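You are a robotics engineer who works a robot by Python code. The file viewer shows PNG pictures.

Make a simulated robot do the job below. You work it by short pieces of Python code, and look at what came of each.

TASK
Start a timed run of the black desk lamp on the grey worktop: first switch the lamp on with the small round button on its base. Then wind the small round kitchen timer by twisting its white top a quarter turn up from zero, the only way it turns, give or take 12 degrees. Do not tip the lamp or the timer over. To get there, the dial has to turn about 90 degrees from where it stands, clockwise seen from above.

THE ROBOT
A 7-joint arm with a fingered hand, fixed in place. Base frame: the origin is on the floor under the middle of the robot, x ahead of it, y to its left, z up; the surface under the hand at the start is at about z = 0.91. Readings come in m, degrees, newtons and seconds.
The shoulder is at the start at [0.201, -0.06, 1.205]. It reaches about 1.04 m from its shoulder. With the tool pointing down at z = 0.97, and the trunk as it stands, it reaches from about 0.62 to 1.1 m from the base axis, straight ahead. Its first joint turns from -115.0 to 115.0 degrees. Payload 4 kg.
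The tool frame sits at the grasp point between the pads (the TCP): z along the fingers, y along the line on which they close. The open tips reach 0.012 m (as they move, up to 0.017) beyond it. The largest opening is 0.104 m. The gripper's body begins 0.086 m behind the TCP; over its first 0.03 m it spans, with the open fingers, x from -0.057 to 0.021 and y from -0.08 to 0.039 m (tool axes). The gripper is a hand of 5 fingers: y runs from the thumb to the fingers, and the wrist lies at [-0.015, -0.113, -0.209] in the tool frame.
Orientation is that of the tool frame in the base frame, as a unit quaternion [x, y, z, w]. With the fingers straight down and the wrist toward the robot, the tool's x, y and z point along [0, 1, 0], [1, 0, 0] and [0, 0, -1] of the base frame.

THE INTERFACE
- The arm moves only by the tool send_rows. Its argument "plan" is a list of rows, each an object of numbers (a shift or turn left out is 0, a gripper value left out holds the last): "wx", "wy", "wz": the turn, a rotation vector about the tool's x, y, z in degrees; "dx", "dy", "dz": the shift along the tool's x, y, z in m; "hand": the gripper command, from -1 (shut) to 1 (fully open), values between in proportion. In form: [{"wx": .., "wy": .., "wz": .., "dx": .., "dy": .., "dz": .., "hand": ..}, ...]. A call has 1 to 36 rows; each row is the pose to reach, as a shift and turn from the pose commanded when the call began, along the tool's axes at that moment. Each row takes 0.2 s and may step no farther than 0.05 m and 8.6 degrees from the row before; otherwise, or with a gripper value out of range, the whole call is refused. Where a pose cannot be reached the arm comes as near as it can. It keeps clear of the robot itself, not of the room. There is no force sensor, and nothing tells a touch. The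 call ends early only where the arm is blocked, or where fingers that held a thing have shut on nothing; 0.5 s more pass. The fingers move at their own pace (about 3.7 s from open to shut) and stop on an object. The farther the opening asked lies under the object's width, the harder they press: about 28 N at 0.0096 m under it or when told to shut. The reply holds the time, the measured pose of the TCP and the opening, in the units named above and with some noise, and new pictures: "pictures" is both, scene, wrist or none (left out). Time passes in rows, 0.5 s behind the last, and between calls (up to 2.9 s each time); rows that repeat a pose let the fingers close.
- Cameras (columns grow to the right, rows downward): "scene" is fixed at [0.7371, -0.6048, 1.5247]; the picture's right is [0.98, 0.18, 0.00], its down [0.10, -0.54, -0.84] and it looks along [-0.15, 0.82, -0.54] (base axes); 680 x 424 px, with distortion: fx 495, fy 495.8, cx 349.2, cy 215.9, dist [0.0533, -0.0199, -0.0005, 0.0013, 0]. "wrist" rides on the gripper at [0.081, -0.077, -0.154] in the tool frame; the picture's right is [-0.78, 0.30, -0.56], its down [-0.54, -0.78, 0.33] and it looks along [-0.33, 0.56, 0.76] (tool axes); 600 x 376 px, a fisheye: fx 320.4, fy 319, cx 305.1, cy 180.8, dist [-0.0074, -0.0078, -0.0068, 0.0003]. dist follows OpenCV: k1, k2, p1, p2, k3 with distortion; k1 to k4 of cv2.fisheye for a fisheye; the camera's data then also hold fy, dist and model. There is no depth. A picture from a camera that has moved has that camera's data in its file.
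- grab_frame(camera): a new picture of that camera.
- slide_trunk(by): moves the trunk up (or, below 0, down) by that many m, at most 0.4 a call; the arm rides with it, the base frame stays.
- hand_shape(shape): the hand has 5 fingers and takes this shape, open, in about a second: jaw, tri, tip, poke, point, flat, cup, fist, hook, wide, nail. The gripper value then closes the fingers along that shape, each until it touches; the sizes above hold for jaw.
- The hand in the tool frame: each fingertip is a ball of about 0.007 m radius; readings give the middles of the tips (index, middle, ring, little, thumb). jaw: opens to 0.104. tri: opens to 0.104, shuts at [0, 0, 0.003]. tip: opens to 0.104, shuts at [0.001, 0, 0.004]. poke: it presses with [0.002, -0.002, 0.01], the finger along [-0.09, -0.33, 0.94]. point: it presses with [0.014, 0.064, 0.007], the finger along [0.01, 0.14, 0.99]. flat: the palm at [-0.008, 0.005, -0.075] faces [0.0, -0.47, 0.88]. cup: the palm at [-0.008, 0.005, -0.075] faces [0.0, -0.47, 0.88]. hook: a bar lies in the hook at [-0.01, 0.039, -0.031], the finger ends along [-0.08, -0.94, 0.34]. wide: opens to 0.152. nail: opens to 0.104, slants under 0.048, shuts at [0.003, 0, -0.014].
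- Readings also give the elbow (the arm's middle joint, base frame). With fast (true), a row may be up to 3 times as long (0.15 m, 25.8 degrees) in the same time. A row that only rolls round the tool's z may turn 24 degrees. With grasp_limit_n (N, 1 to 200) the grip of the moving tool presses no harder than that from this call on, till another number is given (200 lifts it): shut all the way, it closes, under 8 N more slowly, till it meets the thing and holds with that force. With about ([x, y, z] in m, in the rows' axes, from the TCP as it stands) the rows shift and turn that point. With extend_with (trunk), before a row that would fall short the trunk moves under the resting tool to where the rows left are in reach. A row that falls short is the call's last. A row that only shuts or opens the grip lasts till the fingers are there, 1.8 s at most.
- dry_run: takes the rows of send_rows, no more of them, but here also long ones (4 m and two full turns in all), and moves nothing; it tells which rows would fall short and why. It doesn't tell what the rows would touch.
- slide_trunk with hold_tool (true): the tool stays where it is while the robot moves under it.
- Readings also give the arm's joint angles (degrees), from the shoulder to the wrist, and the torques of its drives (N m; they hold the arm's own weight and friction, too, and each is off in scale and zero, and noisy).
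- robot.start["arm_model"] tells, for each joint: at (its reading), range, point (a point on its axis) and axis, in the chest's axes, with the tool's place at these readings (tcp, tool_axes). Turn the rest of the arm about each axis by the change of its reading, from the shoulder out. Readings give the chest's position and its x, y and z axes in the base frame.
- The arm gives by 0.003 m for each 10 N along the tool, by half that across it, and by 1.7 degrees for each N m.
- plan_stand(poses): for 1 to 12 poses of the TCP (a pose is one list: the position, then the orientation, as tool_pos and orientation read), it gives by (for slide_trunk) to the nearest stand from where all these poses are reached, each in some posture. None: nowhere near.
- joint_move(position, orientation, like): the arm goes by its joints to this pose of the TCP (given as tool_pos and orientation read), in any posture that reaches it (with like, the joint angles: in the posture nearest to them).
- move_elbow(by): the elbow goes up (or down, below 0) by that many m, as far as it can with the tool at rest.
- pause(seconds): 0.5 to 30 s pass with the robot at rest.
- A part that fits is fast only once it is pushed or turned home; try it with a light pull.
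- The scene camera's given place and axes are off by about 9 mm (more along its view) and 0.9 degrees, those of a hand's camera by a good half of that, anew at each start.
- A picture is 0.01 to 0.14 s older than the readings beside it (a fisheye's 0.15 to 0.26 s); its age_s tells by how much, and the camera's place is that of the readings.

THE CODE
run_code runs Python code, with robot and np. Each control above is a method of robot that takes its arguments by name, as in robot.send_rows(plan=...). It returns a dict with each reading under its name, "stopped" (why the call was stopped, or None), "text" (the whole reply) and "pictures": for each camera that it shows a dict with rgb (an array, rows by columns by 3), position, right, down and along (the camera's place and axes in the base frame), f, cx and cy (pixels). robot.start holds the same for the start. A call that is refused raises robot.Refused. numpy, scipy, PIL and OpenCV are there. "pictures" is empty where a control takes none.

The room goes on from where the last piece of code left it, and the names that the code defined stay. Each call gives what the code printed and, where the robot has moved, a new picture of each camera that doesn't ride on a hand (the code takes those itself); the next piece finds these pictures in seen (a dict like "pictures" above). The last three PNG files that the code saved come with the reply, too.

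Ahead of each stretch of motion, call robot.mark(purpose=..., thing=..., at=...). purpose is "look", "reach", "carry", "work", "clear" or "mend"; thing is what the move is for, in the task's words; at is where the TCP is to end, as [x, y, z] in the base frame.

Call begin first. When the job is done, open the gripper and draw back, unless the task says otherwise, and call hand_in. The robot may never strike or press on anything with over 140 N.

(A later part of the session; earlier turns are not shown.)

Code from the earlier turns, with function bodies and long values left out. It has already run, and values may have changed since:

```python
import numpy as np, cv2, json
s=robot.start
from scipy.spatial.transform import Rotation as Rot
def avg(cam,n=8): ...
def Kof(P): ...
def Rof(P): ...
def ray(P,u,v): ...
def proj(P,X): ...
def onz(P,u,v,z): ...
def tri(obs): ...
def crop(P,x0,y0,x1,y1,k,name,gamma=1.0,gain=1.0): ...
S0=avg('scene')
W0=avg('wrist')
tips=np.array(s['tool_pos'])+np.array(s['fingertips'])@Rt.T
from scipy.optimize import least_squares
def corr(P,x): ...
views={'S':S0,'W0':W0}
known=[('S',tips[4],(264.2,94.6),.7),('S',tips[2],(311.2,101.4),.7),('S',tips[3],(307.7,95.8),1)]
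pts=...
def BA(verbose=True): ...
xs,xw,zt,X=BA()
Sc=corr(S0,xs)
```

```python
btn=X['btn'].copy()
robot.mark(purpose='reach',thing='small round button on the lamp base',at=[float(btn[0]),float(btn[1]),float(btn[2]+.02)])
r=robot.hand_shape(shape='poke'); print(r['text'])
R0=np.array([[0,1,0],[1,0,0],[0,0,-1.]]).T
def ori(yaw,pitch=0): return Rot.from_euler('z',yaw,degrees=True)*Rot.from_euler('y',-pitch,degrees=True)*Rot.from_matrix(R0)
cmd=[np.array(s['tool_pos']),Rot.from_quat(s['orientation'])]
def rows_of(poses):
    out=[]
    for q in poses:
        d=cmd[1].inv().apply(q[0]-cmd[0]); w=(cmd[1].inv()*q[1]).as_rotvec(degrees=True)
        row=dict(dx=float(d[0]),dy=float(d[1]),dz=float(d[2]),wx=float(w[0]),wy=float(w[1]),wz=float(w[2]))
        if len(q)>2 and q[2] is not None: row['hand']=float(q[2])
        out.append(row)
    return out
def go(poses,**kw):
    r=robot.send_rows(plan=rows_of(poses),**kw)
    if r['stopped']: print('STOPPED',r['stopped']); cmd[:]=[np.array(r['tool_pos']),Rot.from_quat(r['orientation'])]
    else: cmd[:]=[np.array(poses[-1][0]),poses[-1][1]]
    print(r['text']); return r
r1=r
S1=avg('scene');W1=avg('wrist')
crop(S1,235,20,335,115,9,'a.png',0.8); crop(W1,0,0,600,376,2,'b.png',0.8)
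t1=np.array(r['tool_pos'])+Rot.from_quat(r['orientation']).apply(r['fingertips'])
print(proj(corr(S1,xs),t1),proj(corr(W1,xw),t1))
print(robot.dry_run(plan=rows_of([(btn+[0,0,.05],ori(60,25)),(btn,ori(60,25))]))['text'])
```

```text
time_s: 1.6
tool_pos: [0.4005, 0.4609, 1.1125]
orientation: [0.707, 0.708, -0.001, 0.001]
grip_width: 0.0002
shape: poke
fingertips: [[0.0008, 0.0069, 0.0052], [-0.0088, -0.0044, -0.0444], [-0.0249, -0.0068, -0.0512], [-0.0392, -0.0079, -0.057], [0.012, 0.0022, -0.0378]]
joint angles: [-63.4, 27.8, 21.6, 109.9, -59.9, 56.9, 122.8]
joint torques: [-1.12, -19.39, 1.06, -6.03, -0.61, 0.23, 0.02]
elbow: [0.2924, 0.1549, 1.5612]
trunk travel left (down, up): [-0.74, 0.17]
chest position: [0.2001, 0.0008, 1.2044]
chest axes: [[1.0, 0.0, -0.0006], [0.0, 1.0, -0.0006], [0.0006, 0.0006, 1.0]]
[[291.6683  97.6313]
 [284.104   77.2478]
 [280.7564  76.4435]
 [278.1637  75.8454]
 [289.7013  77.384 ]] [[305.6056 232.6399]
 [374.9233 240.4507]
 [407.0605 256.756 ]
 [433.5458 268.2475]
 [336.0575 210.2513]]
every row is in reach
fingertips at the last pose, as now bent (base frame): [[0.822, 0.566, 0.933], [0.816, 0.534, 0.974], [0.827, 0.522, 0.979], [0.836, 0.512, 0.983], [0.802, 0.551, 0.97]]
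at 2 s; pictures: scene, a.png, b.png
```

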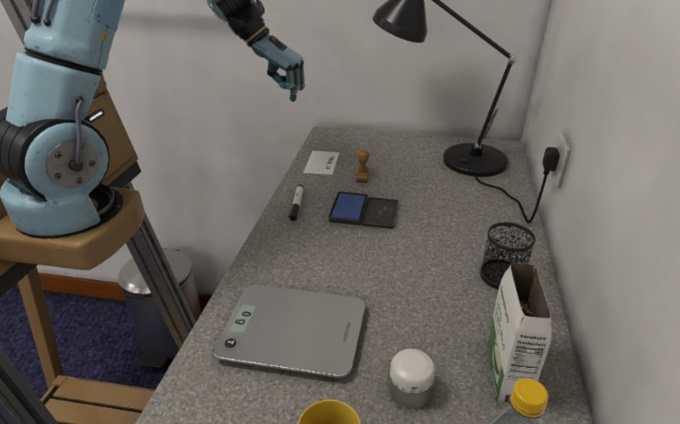

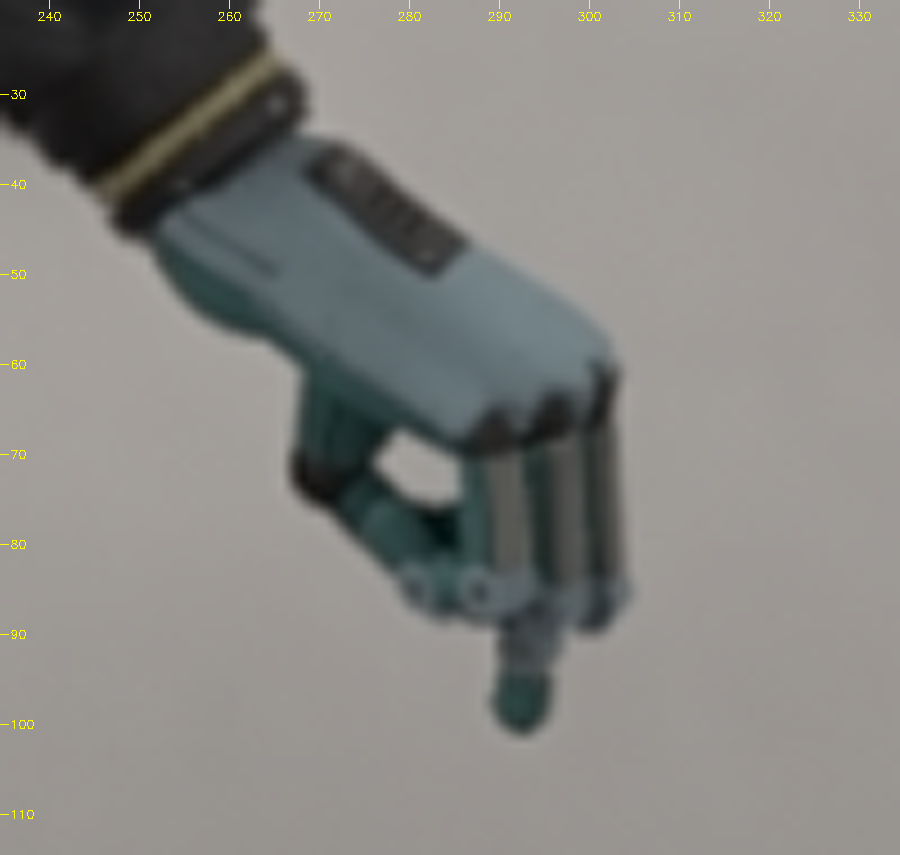

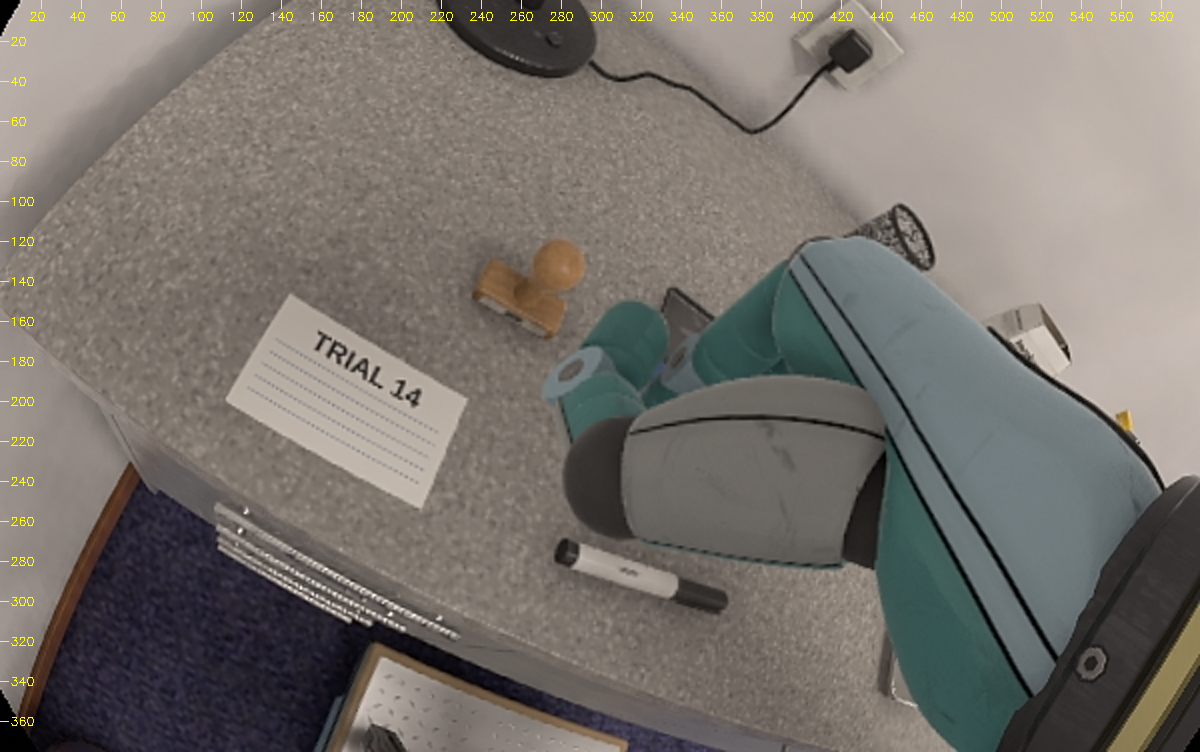

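```python
from scipy.spatial.transform import Slerp
from math import comb
def bez(P,t):
    n=len(P)-1; return sum(comb(n,i)*t**i*(1-t)**(n-i)*np.array(p,float) for i,p in enumerate(P))
def ease(t): return .35*t+.65*(t*t*(3-2*t))
def path(ctrl,Rend,n,hand=None,rf=1.0):
    sl=Slerp([0,1],Rot.concatenate([cmd[1],Rend])); out=[]
    for i in range(1,n+1):
        out.append((bez([cmd[0]]+list(ctrl),ease(i/n)),sl(ease(min(1,i/n/rf))),hand))
    return out
def steps(ps):
    q=[tuple(cmd)]+list(ps)
    return max(np.linalg.norm(b[0]-a[0]) for a,b in zip(q,q[1:])),max(np.degrees((a[1].inv()*b[1]).magnitude()) for a,b in zip(q,q[1:]))
Wc=corr(W0,xw); Rs=Rot.from_quat(s['orientation'])
camp=Rs.inv().apply(Wc['position']-s['tool_pos']); camR=Rs.as_matrix().T@Rof(Wc)
def camat(p,R):
    Q=dict(W0); Q['position']=p+R.apply(camp); Q['right'],Q['down'],Q['along']=(R.as_matrix()@camR).T; return Q
d=ray(Sc,400,22); shade=[Sc['position']+d*(y-Sc['position'][1])/d[1] for y in np.arange(.46,.66,.02)]
print(shade[0],shade[-1])
Rp=ori(60,25); pA=np.array([.792,.508,.990])
ps=path([(.55,.40,1.09),(.735,.41,1.03),pA],Rp,16,rf=.85)
print(steps(ps))
for p,R,_ in ps:
    w=p+R.apply([-.015,-.113,-.209]); c=p+R.apply(camp)
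    print(p,w,c,round(min(np.linalg.norm(w-q) for q in shade),3),round(min(np.linalg.norm(c-q) for q in shade),3))
print(proj(camat(pA,Rp),btn))
print(robot.dry_run(plan=rows_of(ps))['text'])
W1=avg('wrist',2);crop(W1,0,0,600,376,2,'b.png',0.8)
```

```text
[0.6473 0.46   1.2807] [0.6328 0.64   1.2405]
(np.float64(0.038352391402755405), np.float64(6.265972655771318))
[0.4141 0.456  1.1103] [0.2983 0.4351 1.3173] [0.3378 0.5303 1.2541] 0.352 0.303
[0.4335 0.4491 1.107 ] [0.3148 0.4192 1.3112] [0.3502 0.5172 1.2499] 0.336 0.292
[0.4585 0.4415 1.1023] [0.3368 0.4    1.3026] [0.3668 0.5012 1.2438] 0.317 0.277
[0.4883 0.4342 1.0961] [0.3643 0.3789 1.2916] [0.3876 0.4834 1.2356] 0.295 0.259
[0.5217 0.4282 1.0883] [0.3968 0.3575 1.2782] [0.4123 0.4649 1.225 ] 0.271 0.239
[0.5576 0.4242 1.0792] [0.4334 0.3374 1.2628] [0.4402 0.447  1.2123] 0.247 0.218
[0.5945 0.423  1.0689] [0.473  0.3198 1.2457] [0.4706 0.4308 1.1977] 0.226 0.197
[0.631  0.4249 1.0578] [0.5139 0.3061 1.2276] [0.5023 0.4173 1.1818] 0.21 0.181
[0.6656 0.43   1.0464] [0.5545 0.2968 1.2094] [0.5339 0.4074 1.1653] 0.201 0.17
[0.6971 0.4383 1.035 ] [0.593  0.2924 1.1917] [0.5641 0.4017 1.149 ] 0.197 0.166
[0.7244 0.4491 1.0243] [0.6276 0.2926 1.1753] [0.5914 0.4001 1.1335] 0.199 0.168
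[0.7471 0.4617 1.0144] [0.6569 0.2971 1.1609] [0.6149 0.4026 1.1196] 0.202 0.174
[0.7648 0.4752 1.0059] [0.6801 0.3048 1.1489] [0.6338 0.4086 1.108 ] 0.206 0.181
[0.7778 0.4883 0.9989] [0.6955 0.3156 1.1406] [0.6474 0.4187 1.0997] 0.207 0.186
[0.7867 0.4996 0.9936] [0.7043 0.327  1.1352] [0.6563 0.4301 1.0943] 0.205 0.189
[0.792 0.508 0.99 ] [0.7096 0.3353 1.1317] [0.6616 0.4384 1.0908] 0.204 0.191
[[265.1137 225.6375]]
every row is in reach
fingertips at the last pose, as now bent (base frame): [[0.794, 0.516, 0.989], [0.787, 0.484, 1.029], [0.798, 0.471, 1.034], [0.808, 0.461, 1.038], [0.774, 0.5, 1.025]]
at 2 s; pictures: scene, b.png
```

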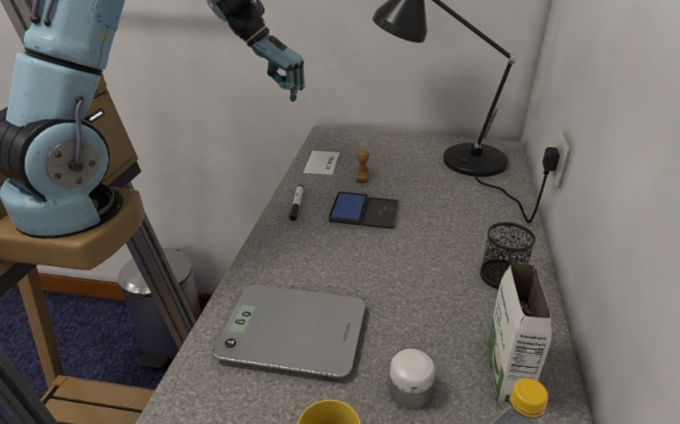

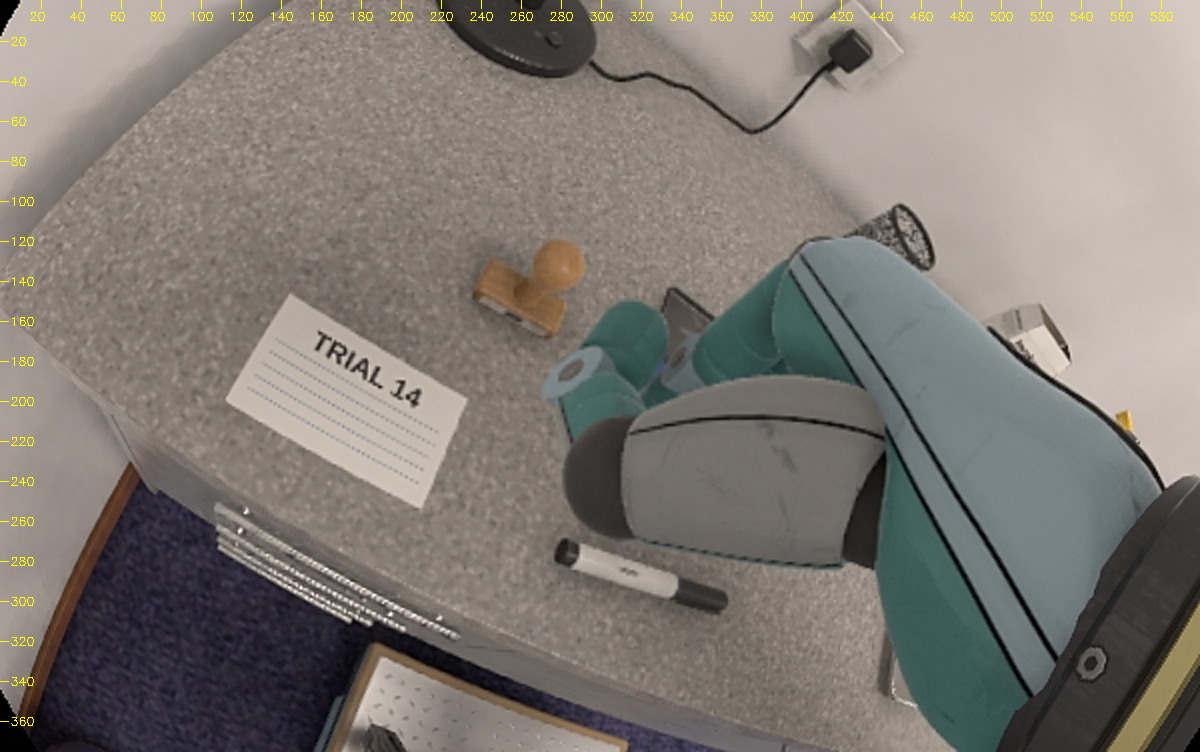

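```python
pA=np.array([.797,.508,.992])
ps=path([(.55,.41,1.09),(.74,.42,1.03),pA],Rp,16,rf=.85)
robot.mark(purpose='reach',thing='small round button on the lamp base',at=pA.tolist())
r2=go(ps)
S2=avg('scene');W2=avg('wrist')
t2=np.array(r2['tool_pos'])+Rot.from_quat(r2['orientation']).apply(r2['fingertips'])
print(proj(corr(S2,xs),t2),proj(corr(W2,xw),t2),proj(corr(W2,xw),btn))
crop(S2,410,90,530,190,8,'a.png',0.6); crop(W2,0,0,600,376,2,'b.png',0.7); crop(W2,215,180,315,270,10,'c.png',0.55)
```

```text
time_s: 6.1
tool_pos: [0.7965, 0.5073, 0.9922]
orientation: [0.254, 0.943, 0.207, 0.054]
grip_width: 0.0002
shape: poke
fingertips: [[0.0021, 0.0013, 0.0033], [-0.0081, -0.0034, -0.0474], [-0.0247, -0.0067, -0.0561], [-0.0366, -0.0089, -0.0612], [0.0062, -0.0027, -0.0401]]
joint angles: [-5.6, 73.1, 56.6, 83.7, -156.7, 15.9, 99.2]
joint torques: [-1.31, -27.72, 8.12, -3.1, -0.37, -0.01, 0.1]
elbow: [0.6083, 0.0098, 1.3054]
joints allow a turn about the tool's z of: [150.0, -90.0]
trunk travel left (down, up): [-0.74, 0.17]
chest position: [0.2024, 0.0018, 1.2029]
chest axes: [[1.0, 0.0001, -0.001], [-0.0001, 1.0, -0.0003], [0.001, 0.0003, 1.0]]
[[456.9387 147.4815]
 [457.5853 135.1108]
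 [462.9125 135.389 ]
 [466.9125 135.8978]
 [452.6356 135.4453]] [[304.0967 239.0835]
 [380.5967 236.2359]
 [416.2787 254.1674]
 [438.5579 266.3247]
 [348.0085 223.9776]] [[259.9356 225.7351]]
at 6 s; pictures: scene, a.png, b.png, c.png
```

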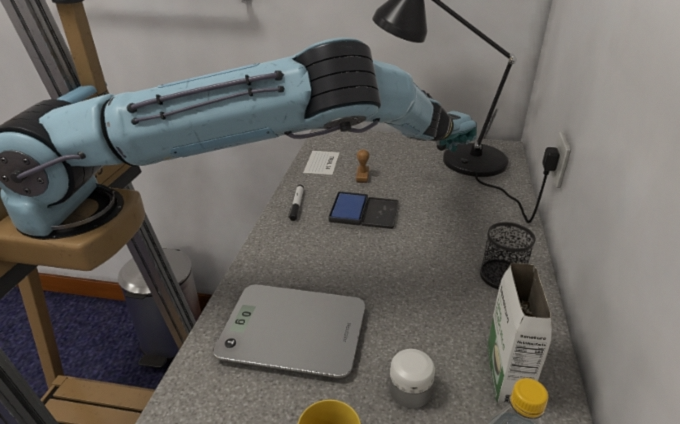

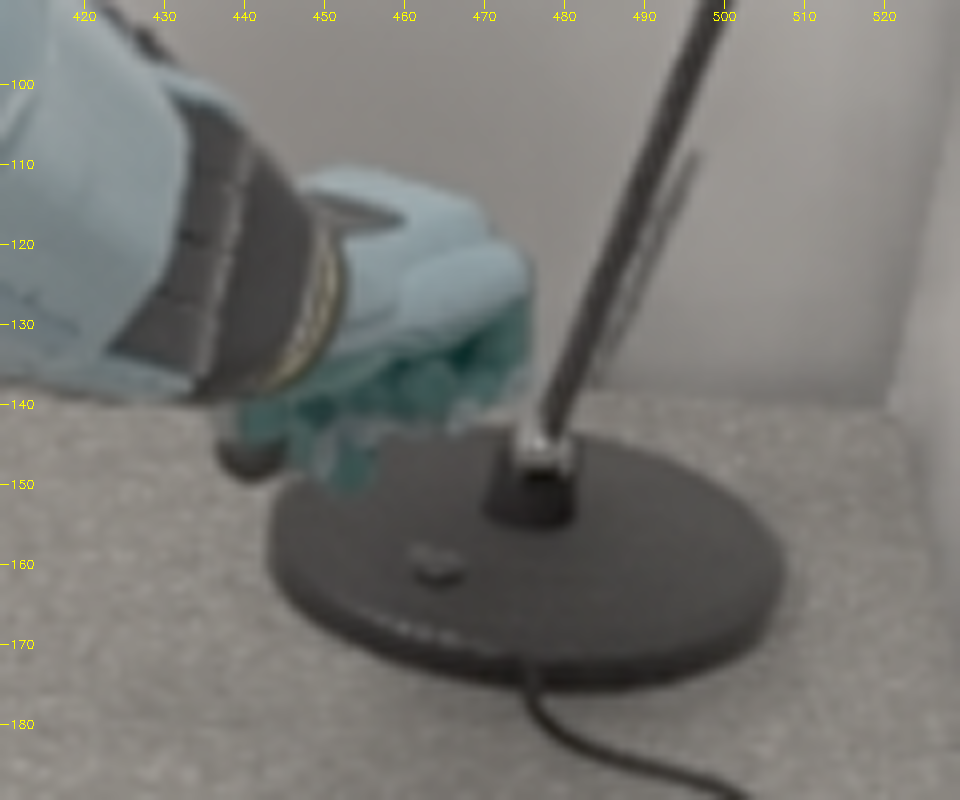

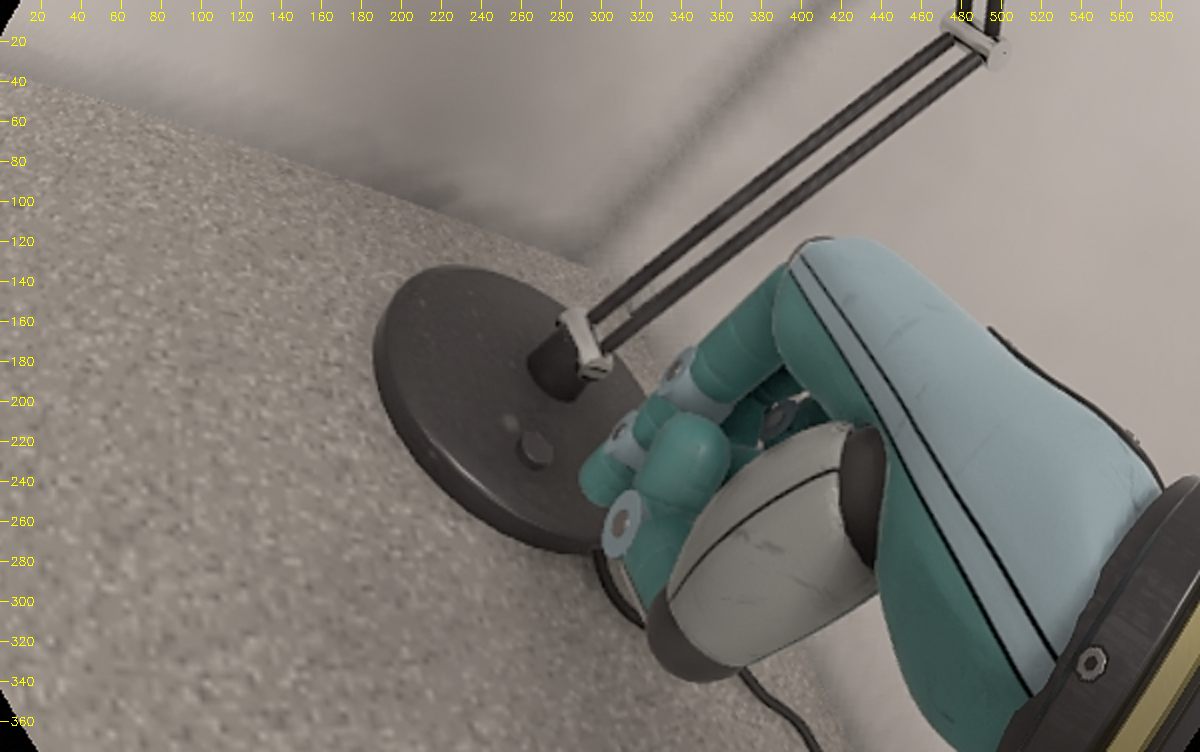

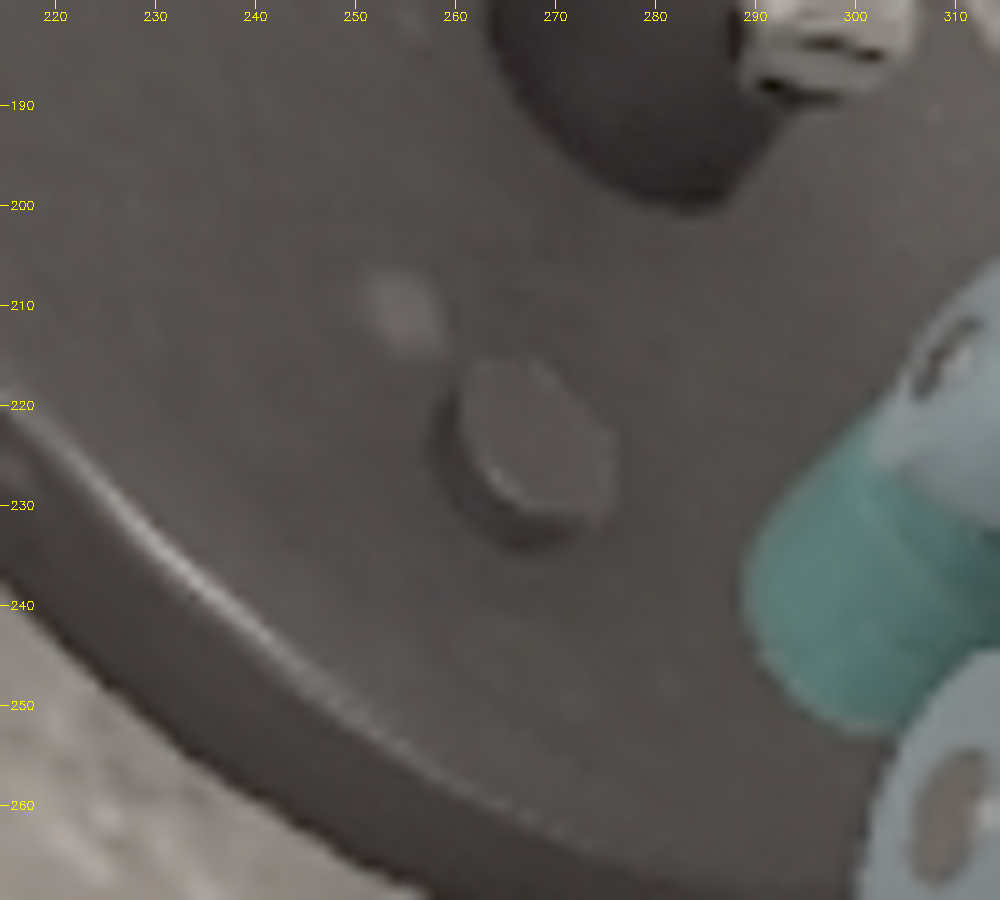

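```python
views['W2']=W2
known+= [('S',t2[0],(452.9,147.5),.6),('W2',t2[0],(302.5,239.2),1.)]
pts['btn'].append(('W2',268.2,223.1))
pts['pinU']=[('S',511.7,59.7),('W2',499.5,26)]
pts['pinL']=[('S',476.8,147),('W2',297,184)]
xs,xw,zt,X=BA()
print(Rot.from_quat(r2['orientation']).inv().apply(W2['position']-r2['tool_pos']), Rs.inv().apply(W0['position']-s['tool_pos']))
crop(W2,255,140,345,215,10,'a.png',0.7);crop(W2,450,0,530,60,10,'b.png',0.7)
```

```text
cost 11.997417392964376 46 max 1.5899224663969198 9
[-0.0042  0.0075 -0.013 ] [-0.7863  0.5364  0.0083] [-0.0015  0.0029  0.011 ] [ 0.7155 -0.0945  0.1796] 0.9098982400300326
A [0.4186 0.5901 0.91  ] [0.0011 0.0016 0.0015]
B [0.4942 0.5943 0.9099] [0.0012 0.0016 0.0015]
C [0.5002 0.469  0.9098] [0.0012 0.0013 0.0014]
D [0.4244 0.4645 0.9098] [0.0011 0.0013 0.0014]
ball [0.578  0.4691 0.9706] [0.0014 0.0012 0.0016]
i1 [0.5405 0.3614 0.9223] [0.0013 0.0015 0.0014]
i2 [0.6022 0.3605 0.9223] [0.0014 0.0016 0.0014]
i3 [0.602  0.2612 0.9221] [0.0016 0.0019 0.0015]
kink [0.965  0.3306 0.9141] [0.0023 0.0023 0.002 ]
so1 [0.9912 0.2893 1.1094] [0.0023 0.0022 0.0019]
so2 [0.9916 0.2884 1.0276] [0.0023 0.0022 0.0021]
cup [0.8971 0.1425 1.0009] [0.0023 0.0024 0.0023]
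btn [0.83   0.5628 0.9354] [0.0017 0.0015 0.0018]
pinU [0.9037 0.5927 1.1834] [0.002  0.0017 0.0012]
pinL [0.8591 0.5936 0.9575] [0.0024 0.0023 0.0019]
[ 0.0817 -0.0777 -0.154 ] [ 0.0807 -0.0764 -0.1545]
at 6 s; pictures: a.png, b.png
```

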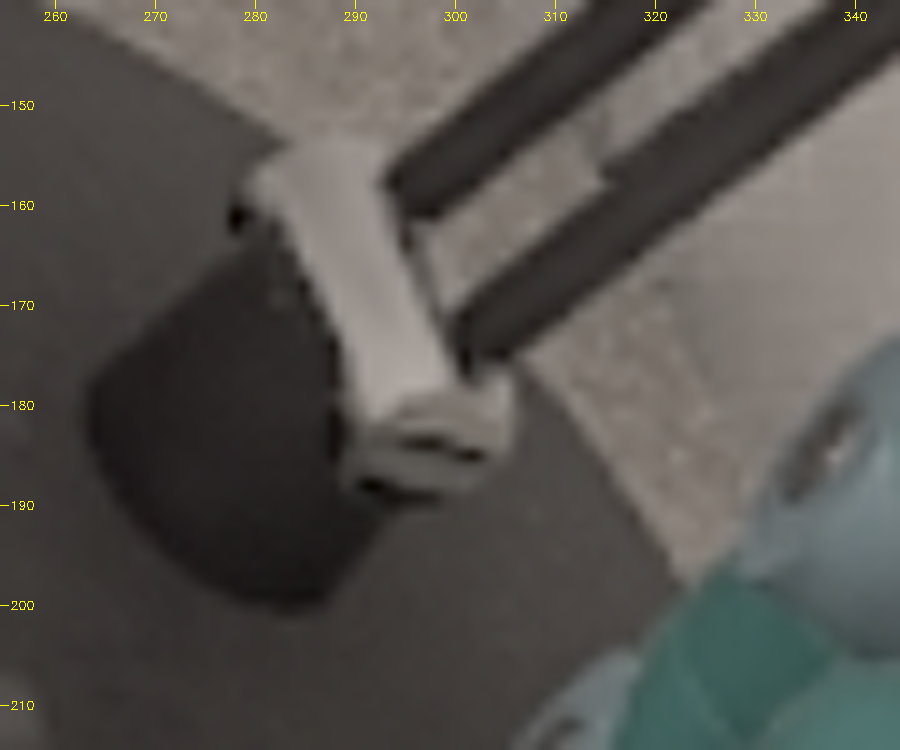

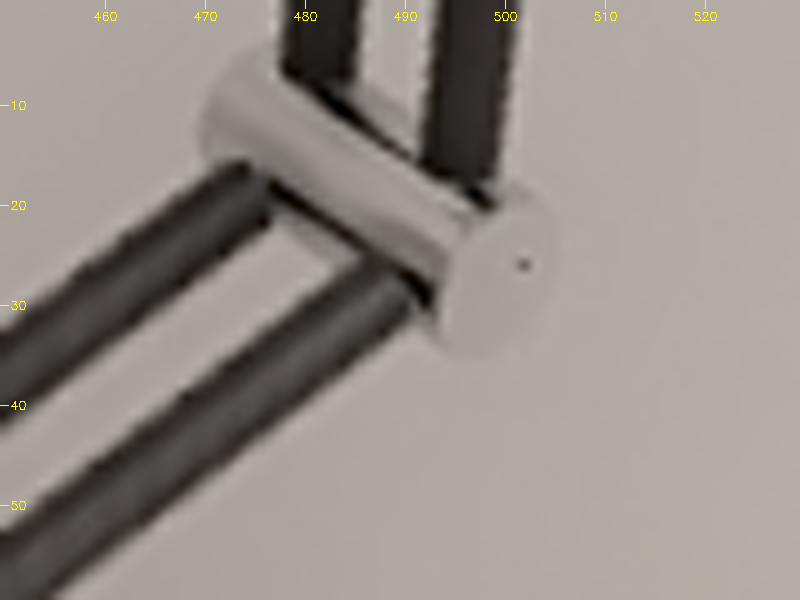

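```python
btn=X['btn'].copy(); tipt=np.array([.0021,.0013,.0033])
def tcp_for(h): return btn+[0,0,.007+h]-Rp.apply(tipt)
pH=tcp_for(.010)
robot.mark(purpose='reach',thing='small round button on the lamp base',at=pH.tolist())
ps=path([pH+[-.004,-.007,.028],pH],Rp,6)
r3=go(ps)
S3=avg('scene');W3=avg('wrist')
t3=np.array(r3['tool_pos'])+Rot.from_quat(r3['orientation']).apply(r3['fingertips'])
print(pH,t3[0]);print(proj(corr(S3,xs),t3[0]),proj(corr(W3,xw),t3[0]),proj(corr(W3,xw),btn))
crop(S3,430,120,510,185,12,'a.png',0.6); crop(W3,0,0,600,376,2,'b.png',0.7); crop(W3,235,205,335,295,10,'c.png',0.55)
```

```text
time_s: 7.7
tool_pos: [0.8277, 0.557, 0.9544]
orientation: [0.254, 0.943, 0.207, 0.055]
grip_width: 0.0002
shape: poke
fingertips: [[0.0021, 0.0013, 0.0033], [-0.0081, -0.0034, -0.0474], [-0.0247, -0.0067, -0.0561], [-0.0366, -0.0089, -0.0612], [0.0062, -0.0027, -0.0401]]
joint angles: [-13.3, 80.6, 56.0, 67.3, -143.9, 10.8, 83.5]
joint torques: [-1.43, -29.17, 7.85, -3.62, -0.37, -0.11, 0.09]
elbow: [0.6028, 0.0676, 1.2528]
joints allow a turn about the tool's z of: [110.0, -60.0]
trunk travel left (down, up): [-0.74, 0.17]
chest position: [0.2026, 0.0005, 1.2043]
chest axes: [[1.0, 0.0, -0.0011], [0.0, 1.0, -0.0005], [0.0011, 0.0005, 1.0]]
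[0.8305 0.5596 0.9548] [0.8272 0.5603 0.9519]
[[464.0821 153.6805]] [[301.4643 241.485 ]] [[286.2071 252.8123]]
at 8 s; pictures: scene, a.png, b.png, c.png
```

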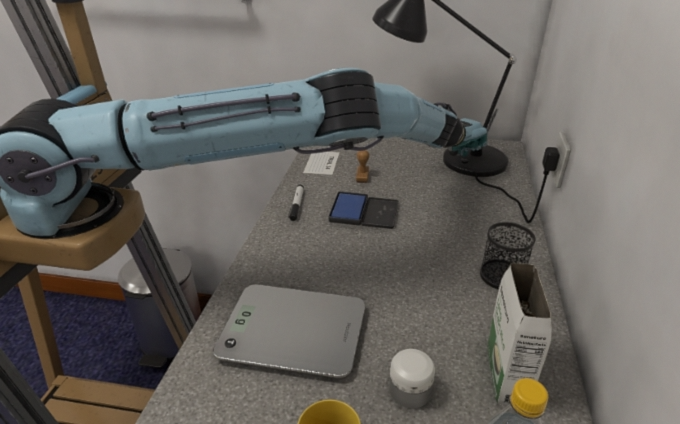

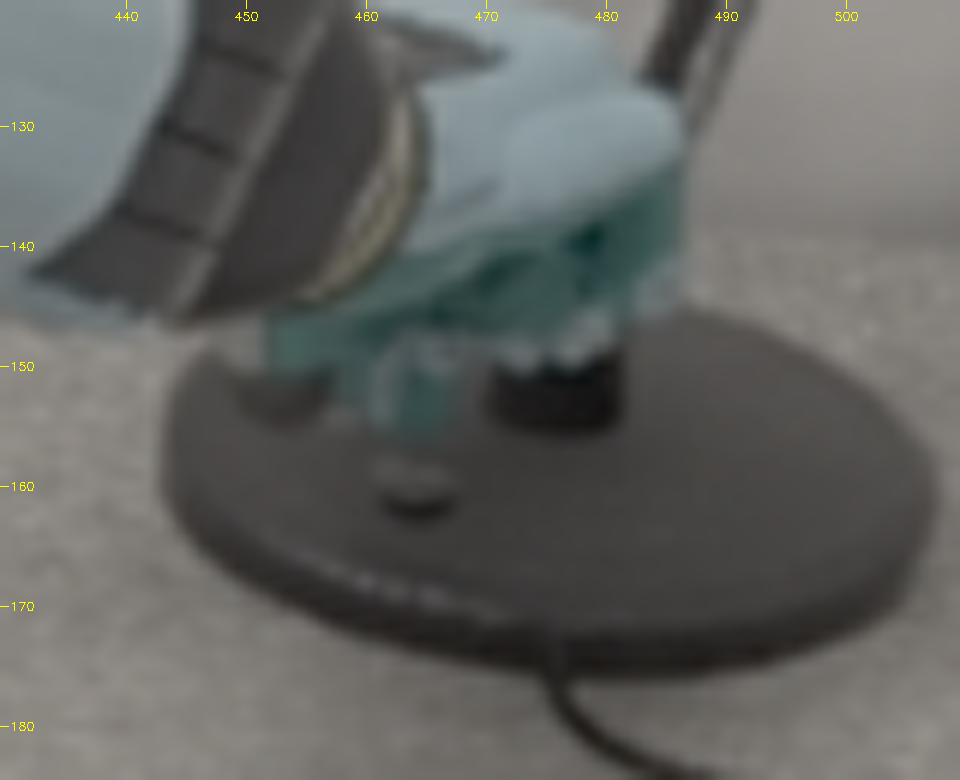

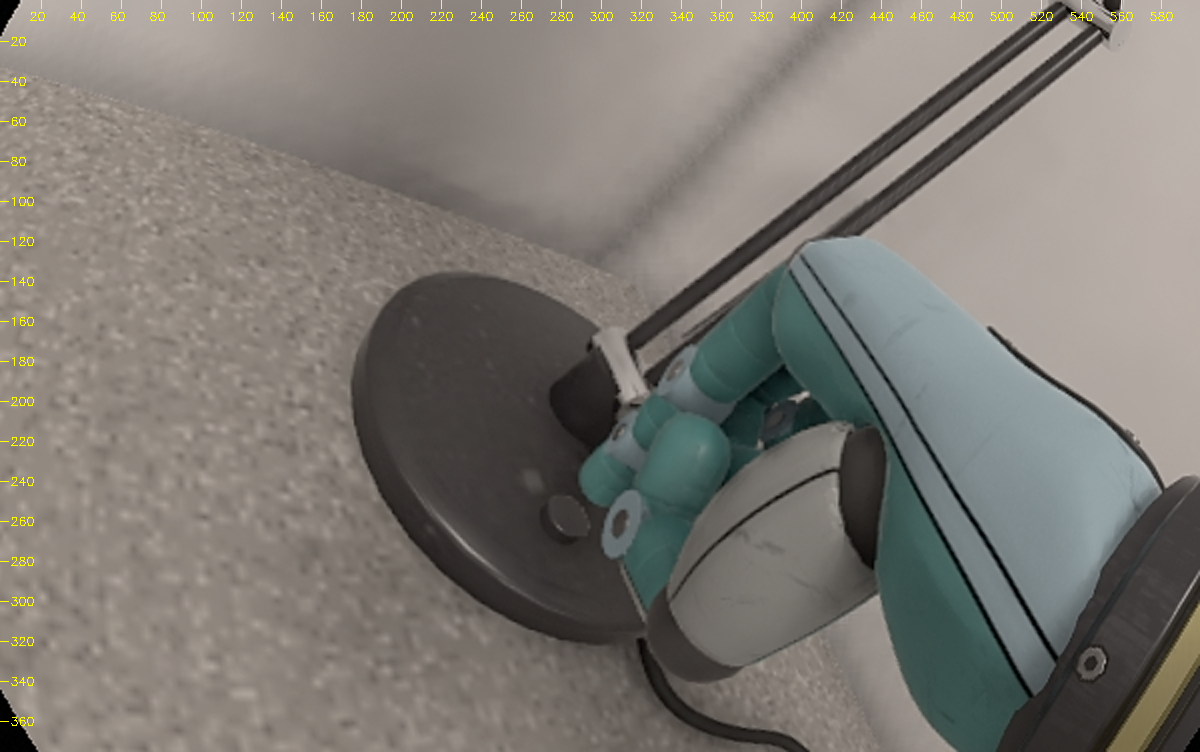

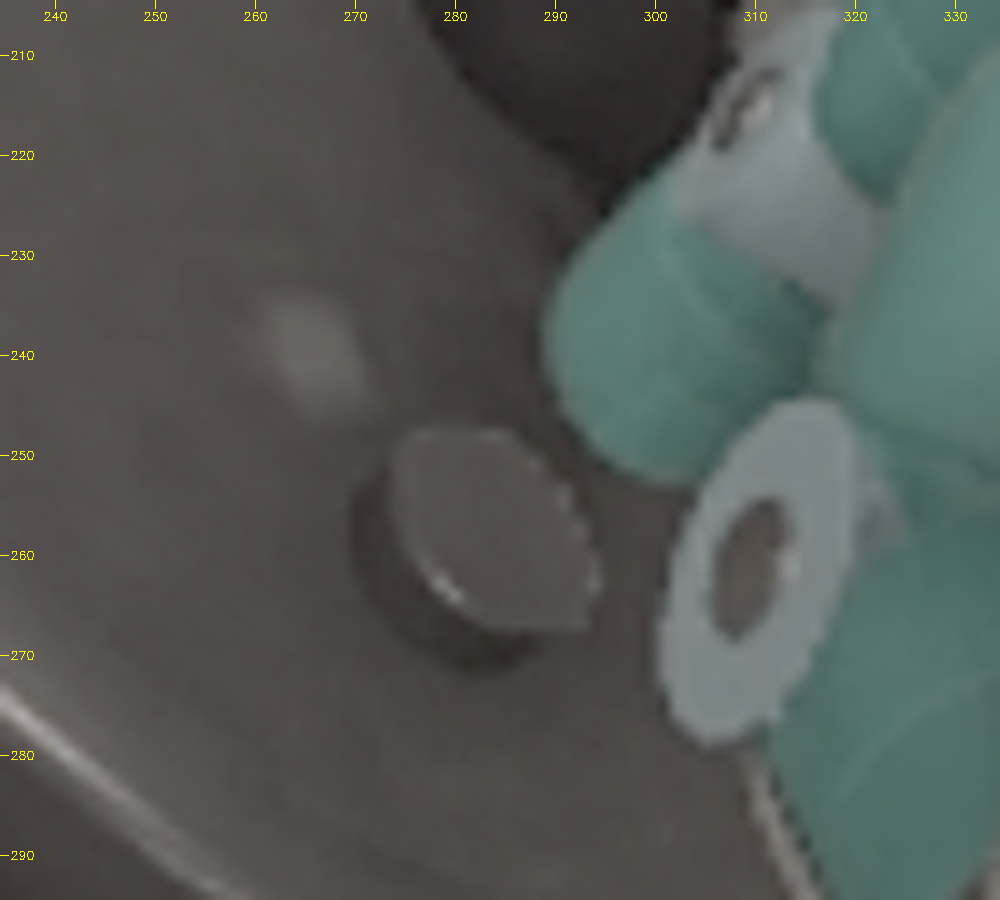

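```python
views['W3']=W3
known+= [('S',t3[0],(464.2,153.3),.6),('W3',t3[0],(302.5,239.2),1.)]
pts['btn'].append(('W3',284.0,257.3))
xs,xw,zt,X=BA(False); print(X['btn'],zt,t3[0])
a,_=tri([(corr(S3,xs),464.3,159.4),(corr(W3,xw),284,257.3)]); b,_2=tri([(corr(S3,xs),464.2,153.3),(corr(W3,xw),302.5,239.2)])
print(a,_,b,_2,a-b)
print([robot.grab_frame(camera='wrist')['pictures']['wrist']['position'] for _ in range(4)])
print(Rot.from_quat(r3['orientation']).inv().apply(W3['position']-r3['tool_pos']))
print(robot.dry_run(plan=[dict(dx=0.)])['text'])
```

```text
[0.8285 0.5608 0.9347] 0.9099011772157599 [0.8272 0.5603 0.9519]
[0.829  0.5607 0.934 ] [0.0007065761203917502, 0.0007065761203914726] [0.8271 0.5607 0.9524] [0.0006179185135217195, 0.0006179185135216756] [ 0.0019 -0.     -0.0184]
[array([0.6913, 0.4821, 1.0634]), array([0.6913, 0.4821, 1.0634]), array([0.6913, 0.4821, 1.0634]), array([0.6913, 0.4821, 1.0634])]
[ 0.0805 -0.0755 -0.1547]
every row is in reach
fingertips at the last pose, as now bent (base frame): [[0.828, 0.562, 0.952], [0.825, 0.534, 0.996], [0.836, 0.521, 1.003], [0.844, 0.511, 1.007], [0.814, 0.545, 0.991]]
at 8 s; pictures: scene
```

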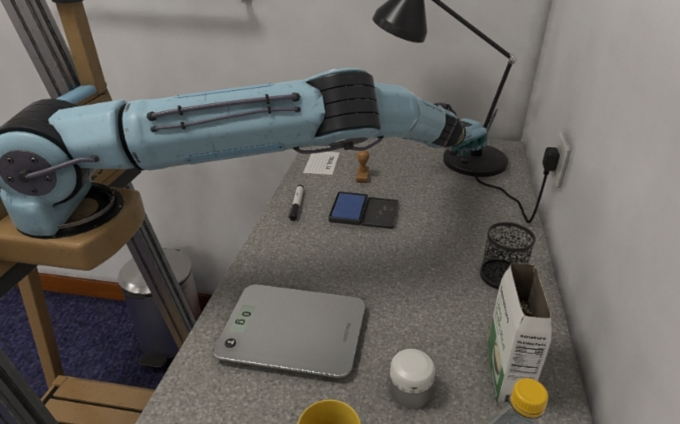

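```python
cmd[0]=cmd[0]+[-.0017,-.0010,-.0004]
p0=cmd[0].copy(); pP=p0+[.0007,-.0005,-.0165]
robot.mark(purpose='work',thing='small round button on the lamp base',at=pP.tolist())
r4=go([(p0+(pP-p0)*f,Rp) for f in (.35,.62,.83,1.)])
S4=avg('scene',4);W4=avg('wrist',4)
crop(S4,430,120,510,185,12,'a.png',0.6); crop(W4,0,0,600,376,2,'b.png',0.7); crop(W4,245,195,345,285,10,'c.png',0.55)
```

```text
time_s: 9.1
tool_pos: [0.8303, 0.5582, 0.9401]
orientation: [0.254, 0.943, 0.209, 0.054]
grip_width: 0.0002
shape: poke
fingertips: [[0.0023, 0.0027, 0.0034], [-0.0081, -0.0034, -0.0474], [-0.0247, -0.0067, -0.0561], [-0.0366, -0.0089, -0.0612], [0.0062, -0.0027, -0.0401]]
joint angles: [-13.1, 82.8, 57.3, 66.2, -145.3, 11.0, 82.8]
joint torques: [0.48, -26.53, 6.3, -3.22, -0.37, 0.18, -0.12]
elbow: [0.6033, 0.0699, 1.2378]
joints allow a turn about the tool's z of: [110.0, -60.0]
trunk travel left (down, up): [-0.74, 0.17]
chest position: [0.2023, 0.0003, 1.2044]
chest axes: [[1.0, 0.0, -0.0009], [0.0, 1.0, -0.0004], [0.0009, 0.0004, 1.0]]
at 9 s; pictures: scene, a.png, b.png, c.png
```

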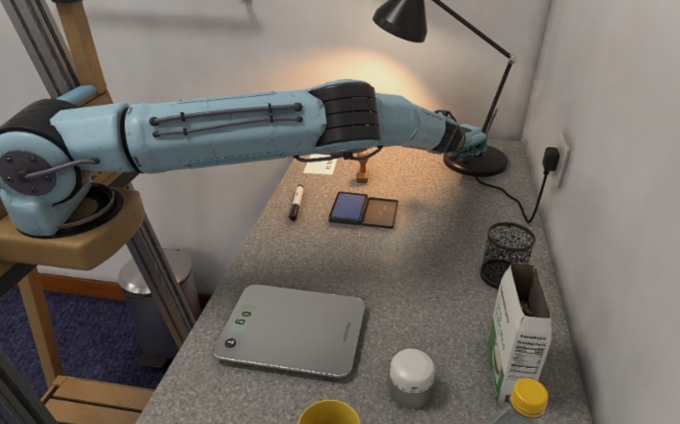

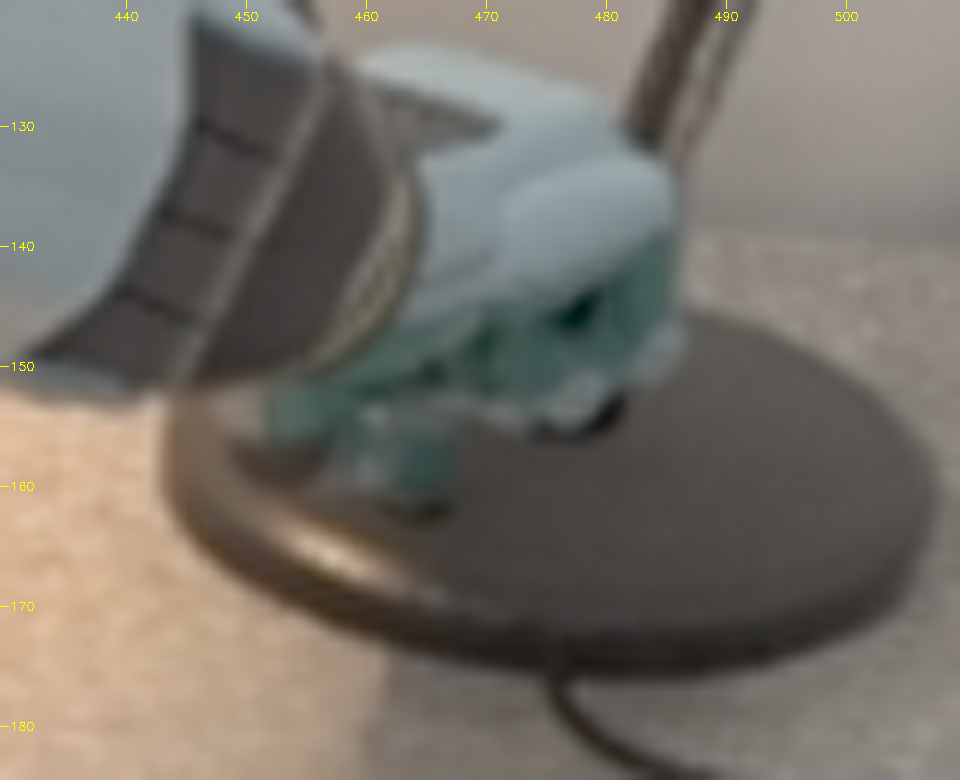

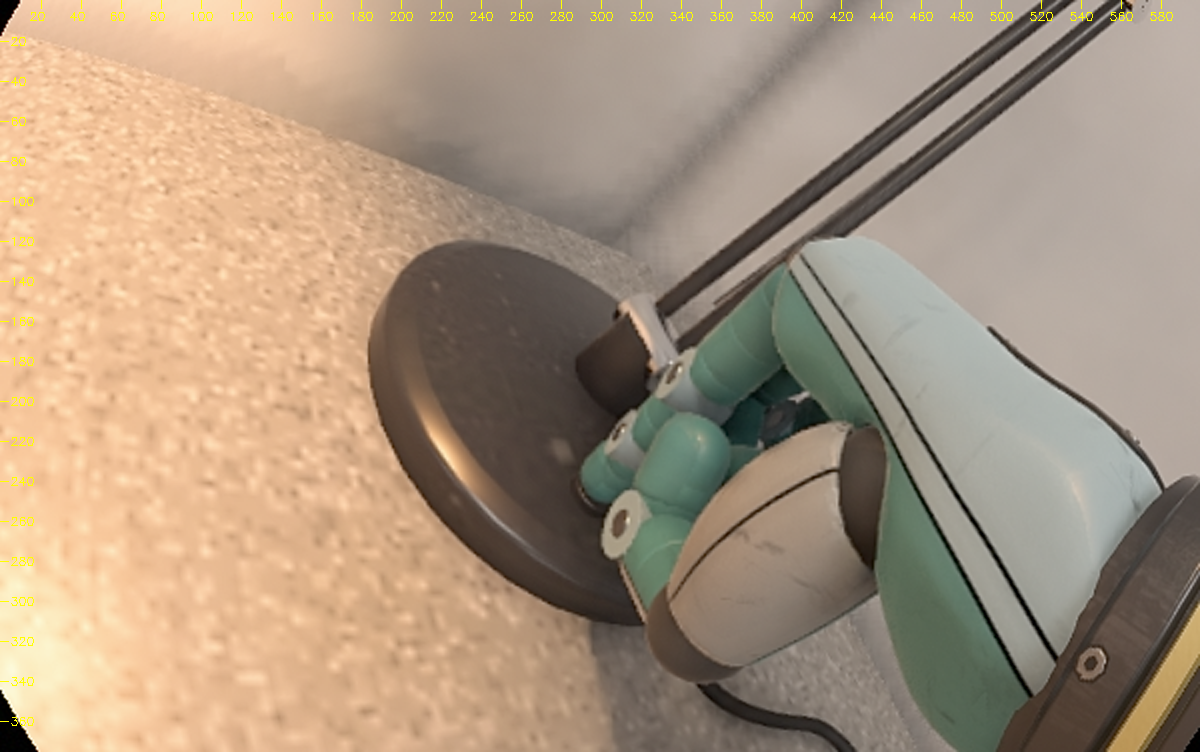

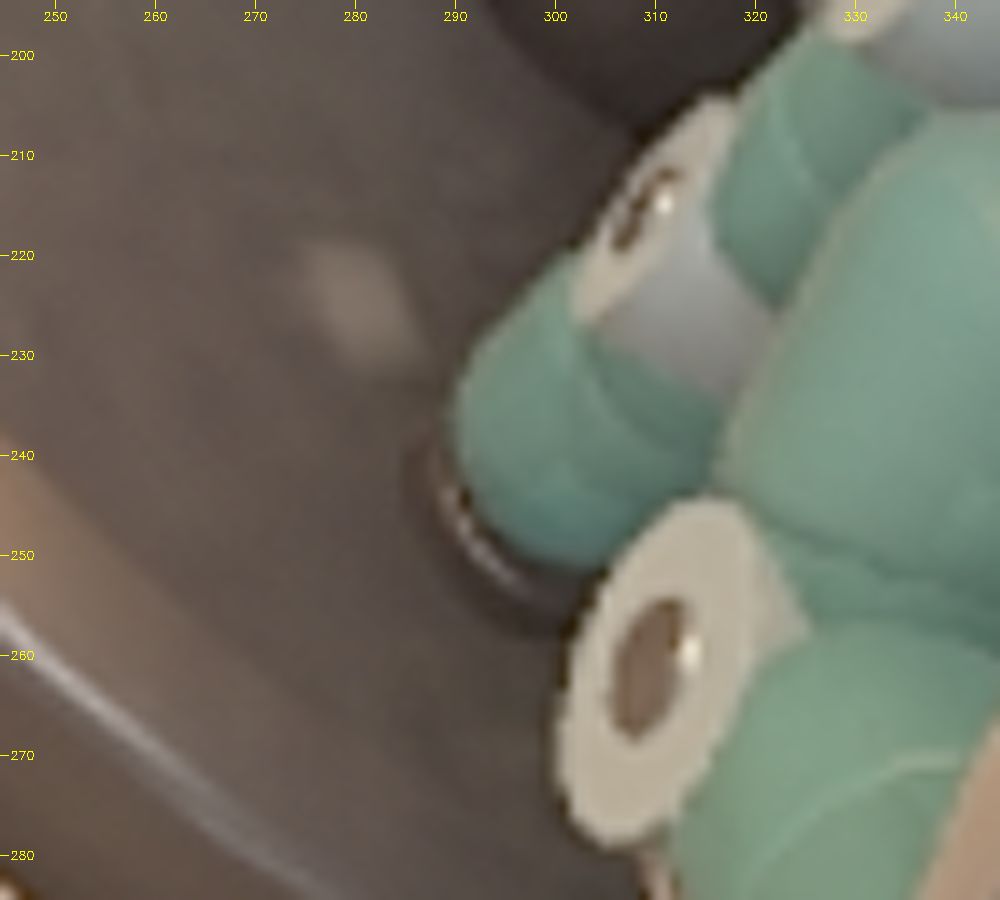

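```python
Sc=corr(S0,xs)
# outline points of the timer in the scene picture
def circ(c,r,z,n=360):
    a=np.linspace(0,2*np.pi,n,endpoint=False); return np.c_[c[0]+r*np.cos(a),c[1]+r*np.sin(a),np.full(n,z)]
def dmin(P,C,uv): 
    q=proj(P,C); return [np.min(np.linalg.norm(q-u,axis=1)) for u in uv]
seam=[(389.7,374),(392,382),(400,389.5),(408,392.4),(415,393),(422,391.5),(429,386.5),(433.5,379)]
bot=[(393,398.5),(400,404.8),(412,408),(421,406),(428,400)]
top=[(400.3,363),(412,373.6),(426.3,363),(412,351.6)]
def f(x): return np.r_[dmin(Sc,circ(x[:2],x[2],x[3],1440),seam),dmin(Sc,circ(x[:2],x[2]-.001,zt+.001,1440),bot),dmin(Sc,circ(x[:2],x[4],x[5],1440),top)]
o=least_squares(f,[.745,-.14,.031,.945,.018,.97],diff_step=1e-4,x_scale=.01); print(o.x,o.fun); T0=o.x
print('box foot',onz(Sc,498,402,zt),onz(Sc,488,345,zt))
for z in (1.05,1.1,1.15): print(z,'box top',onz(Sc,524,315,z),onz(Sc,510,264,z),'cap',onz(Sc,530,391,z))
print('mug',onz(Sc,330,400,1.0),'scale',onz(Sc,352,365,.93),onz(Sc,364,305,.93))
tc=np.array([T0[0],T0[1],.962])
for y0 in (75,60,45,30,15):
    P=[(np.array([.81,.52,1.0]),Rp),(np.array([.76,.25,1.07]),ori((60+y0)/2,12)),(tc+[0,0,.09],ori(y0)),(tc,ori(y0))]+[(tc,ori(y0-a)) for a in (25,50,75,90,105,120)]
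    print(y0,robot.dry_run(plan=rows_of(P))['text'])
```

```text
[ 0.7431 -0.1485  0.0307  0.9447  0.0185  0.9704] [0.0574 0.4128 0.3002 0.0372 0.032  0.2085 0.6113 0.3238 0.1246 0.0901
 0.1057 0.0797 0.183  0.782  0.4929 0.2091 0.2043]
box foot [ 0.8677 -0.1449  0.9099] [ 0.86   -0.0403  0.9099]
1.05 box top [ 0.881  -0.1112  1.05  ] [ 0.8728 -0.0053  1.05  ] cap [ 0.8736 -0.232   1.05  ]
1.1 box top [ 0.8656 -0.1649  1.1   ] [ 0.8583 -0.0701  1.1   ] cap [ 0.859 -0.273  1.1  ]
1.15 box top [ 0.8503 -0.2186  1.15  ] [ 0.8438 -0.1349  1.15  ] cap [ 0.8444 -0.3139  1.15  ]
mug [ 0.6471 -0.2491  1.    ] scale [ 0.6553 -0.1354  0.93  ] [ 0.6541 -0.0076  0.93  ]
75 every row is in reach
fingertips at the last pose, as now bent (base frame): [[0.746, -0.148, 0.959], [0.734, -0.151, 1.01], [0.721, -0.16, 1.019], [0.711, -0.167, 1.025], [0.745, -0.141, 1.004]]
60 every row is in reach
fingertips at the last pose, as now bent (base frame): [[0.746, -0.148, 0.959], [0.733, -0.149, 1.01], [0.718, -0.154, 1.019], [0.707, -0.158, 1.025], [0.747, -0.142, 1.004]]
45 every row is in reach
fingertips at the last pose, as now bent (base frame): [[0.746, -0.149, 0.959], [0.734, -0.146, 1.01], [0.717, -0.147, 1.019], [0.705, -0.149, 1.025], [0.748, -0.143, 1.004]]
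30 every row is in reach
fingertips at the last pose, as now bent (base frame): [[0.745, -0.15, 0.959], [0.734, -0.144, 1.01], [0.718, -0.141, 1.019], [0.706, -0.139, 1.025], [0.749, -0.145, 1.004]]
15 every row is in reach
fingertips at the last pose, as now bent (base frame): [[0.745, -0.15, 0.959], [0.736, -0.141, 1.01], [0.721, -0.134, 1.019], [0.71, -0.129, 1.025], [0.75, -0.146, 1.004]]
at 9 s; pictures: scene
```

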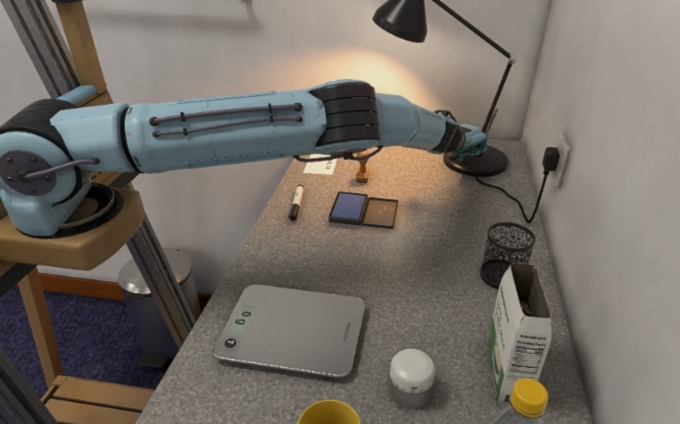

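```python
pB=np.array([.808,.515,.995])
robot.mark(purpose='clear',thing='black desk lamp',at=pB.tolist())
ps1=path([cmd[0]+[0,0,.035],pB],Rp,4)
save=list(cmd); cmd[:]=[pB,Rp]
pC=np.array([.738,-.140,1.035]); Y0=35
ps2=path([(.765,.42,1.07),(.735,-.07,1.10),pC],ori(Y0),20)
print(steps(ps2)); cmd[:]=save
dr=robot.dry_run(plan=rows_of(ps1+ps2))['text']; print(dr, steps(ps1+ps2))
if 'every row is in reach' in dr and steps(ps1+ps2)[0]<.05:
    robot.mark(purpose='reach',thing='small round kitchen timer',at=pC.tolist())
    r5=go(ps1+ps2)
    S5=avg('scene',4);W5=avg('wrist',4)
    t5=np.array(r5['tool_pos'])+Rot.from_quat(r5['orientation']).apply(r5['fingertips'])
    print(proj(corr(S5,xs),t5[0]))
    crop(S5,360,280,470,420,7,'a.png',0.8); crop(W5,0,0,600,376,2,'b.png',0.8)
```

```text
(np.float64(0.05709167083797721), np.float64(2.327200861455761))
every row is in reach
fingertips at the last pose, as now bent (base frame): [[0.739, -0.136, 1.032], [0.74, -0.149, 1.083], [0.747, -0.164, 1.092], [0.752, -0.175, 1.098], [0.732, -0.136, 1.077]] (np.float64(0.05709167083797721), np.float64(2.327200861455761))
at 9 s; pictures: scene
```

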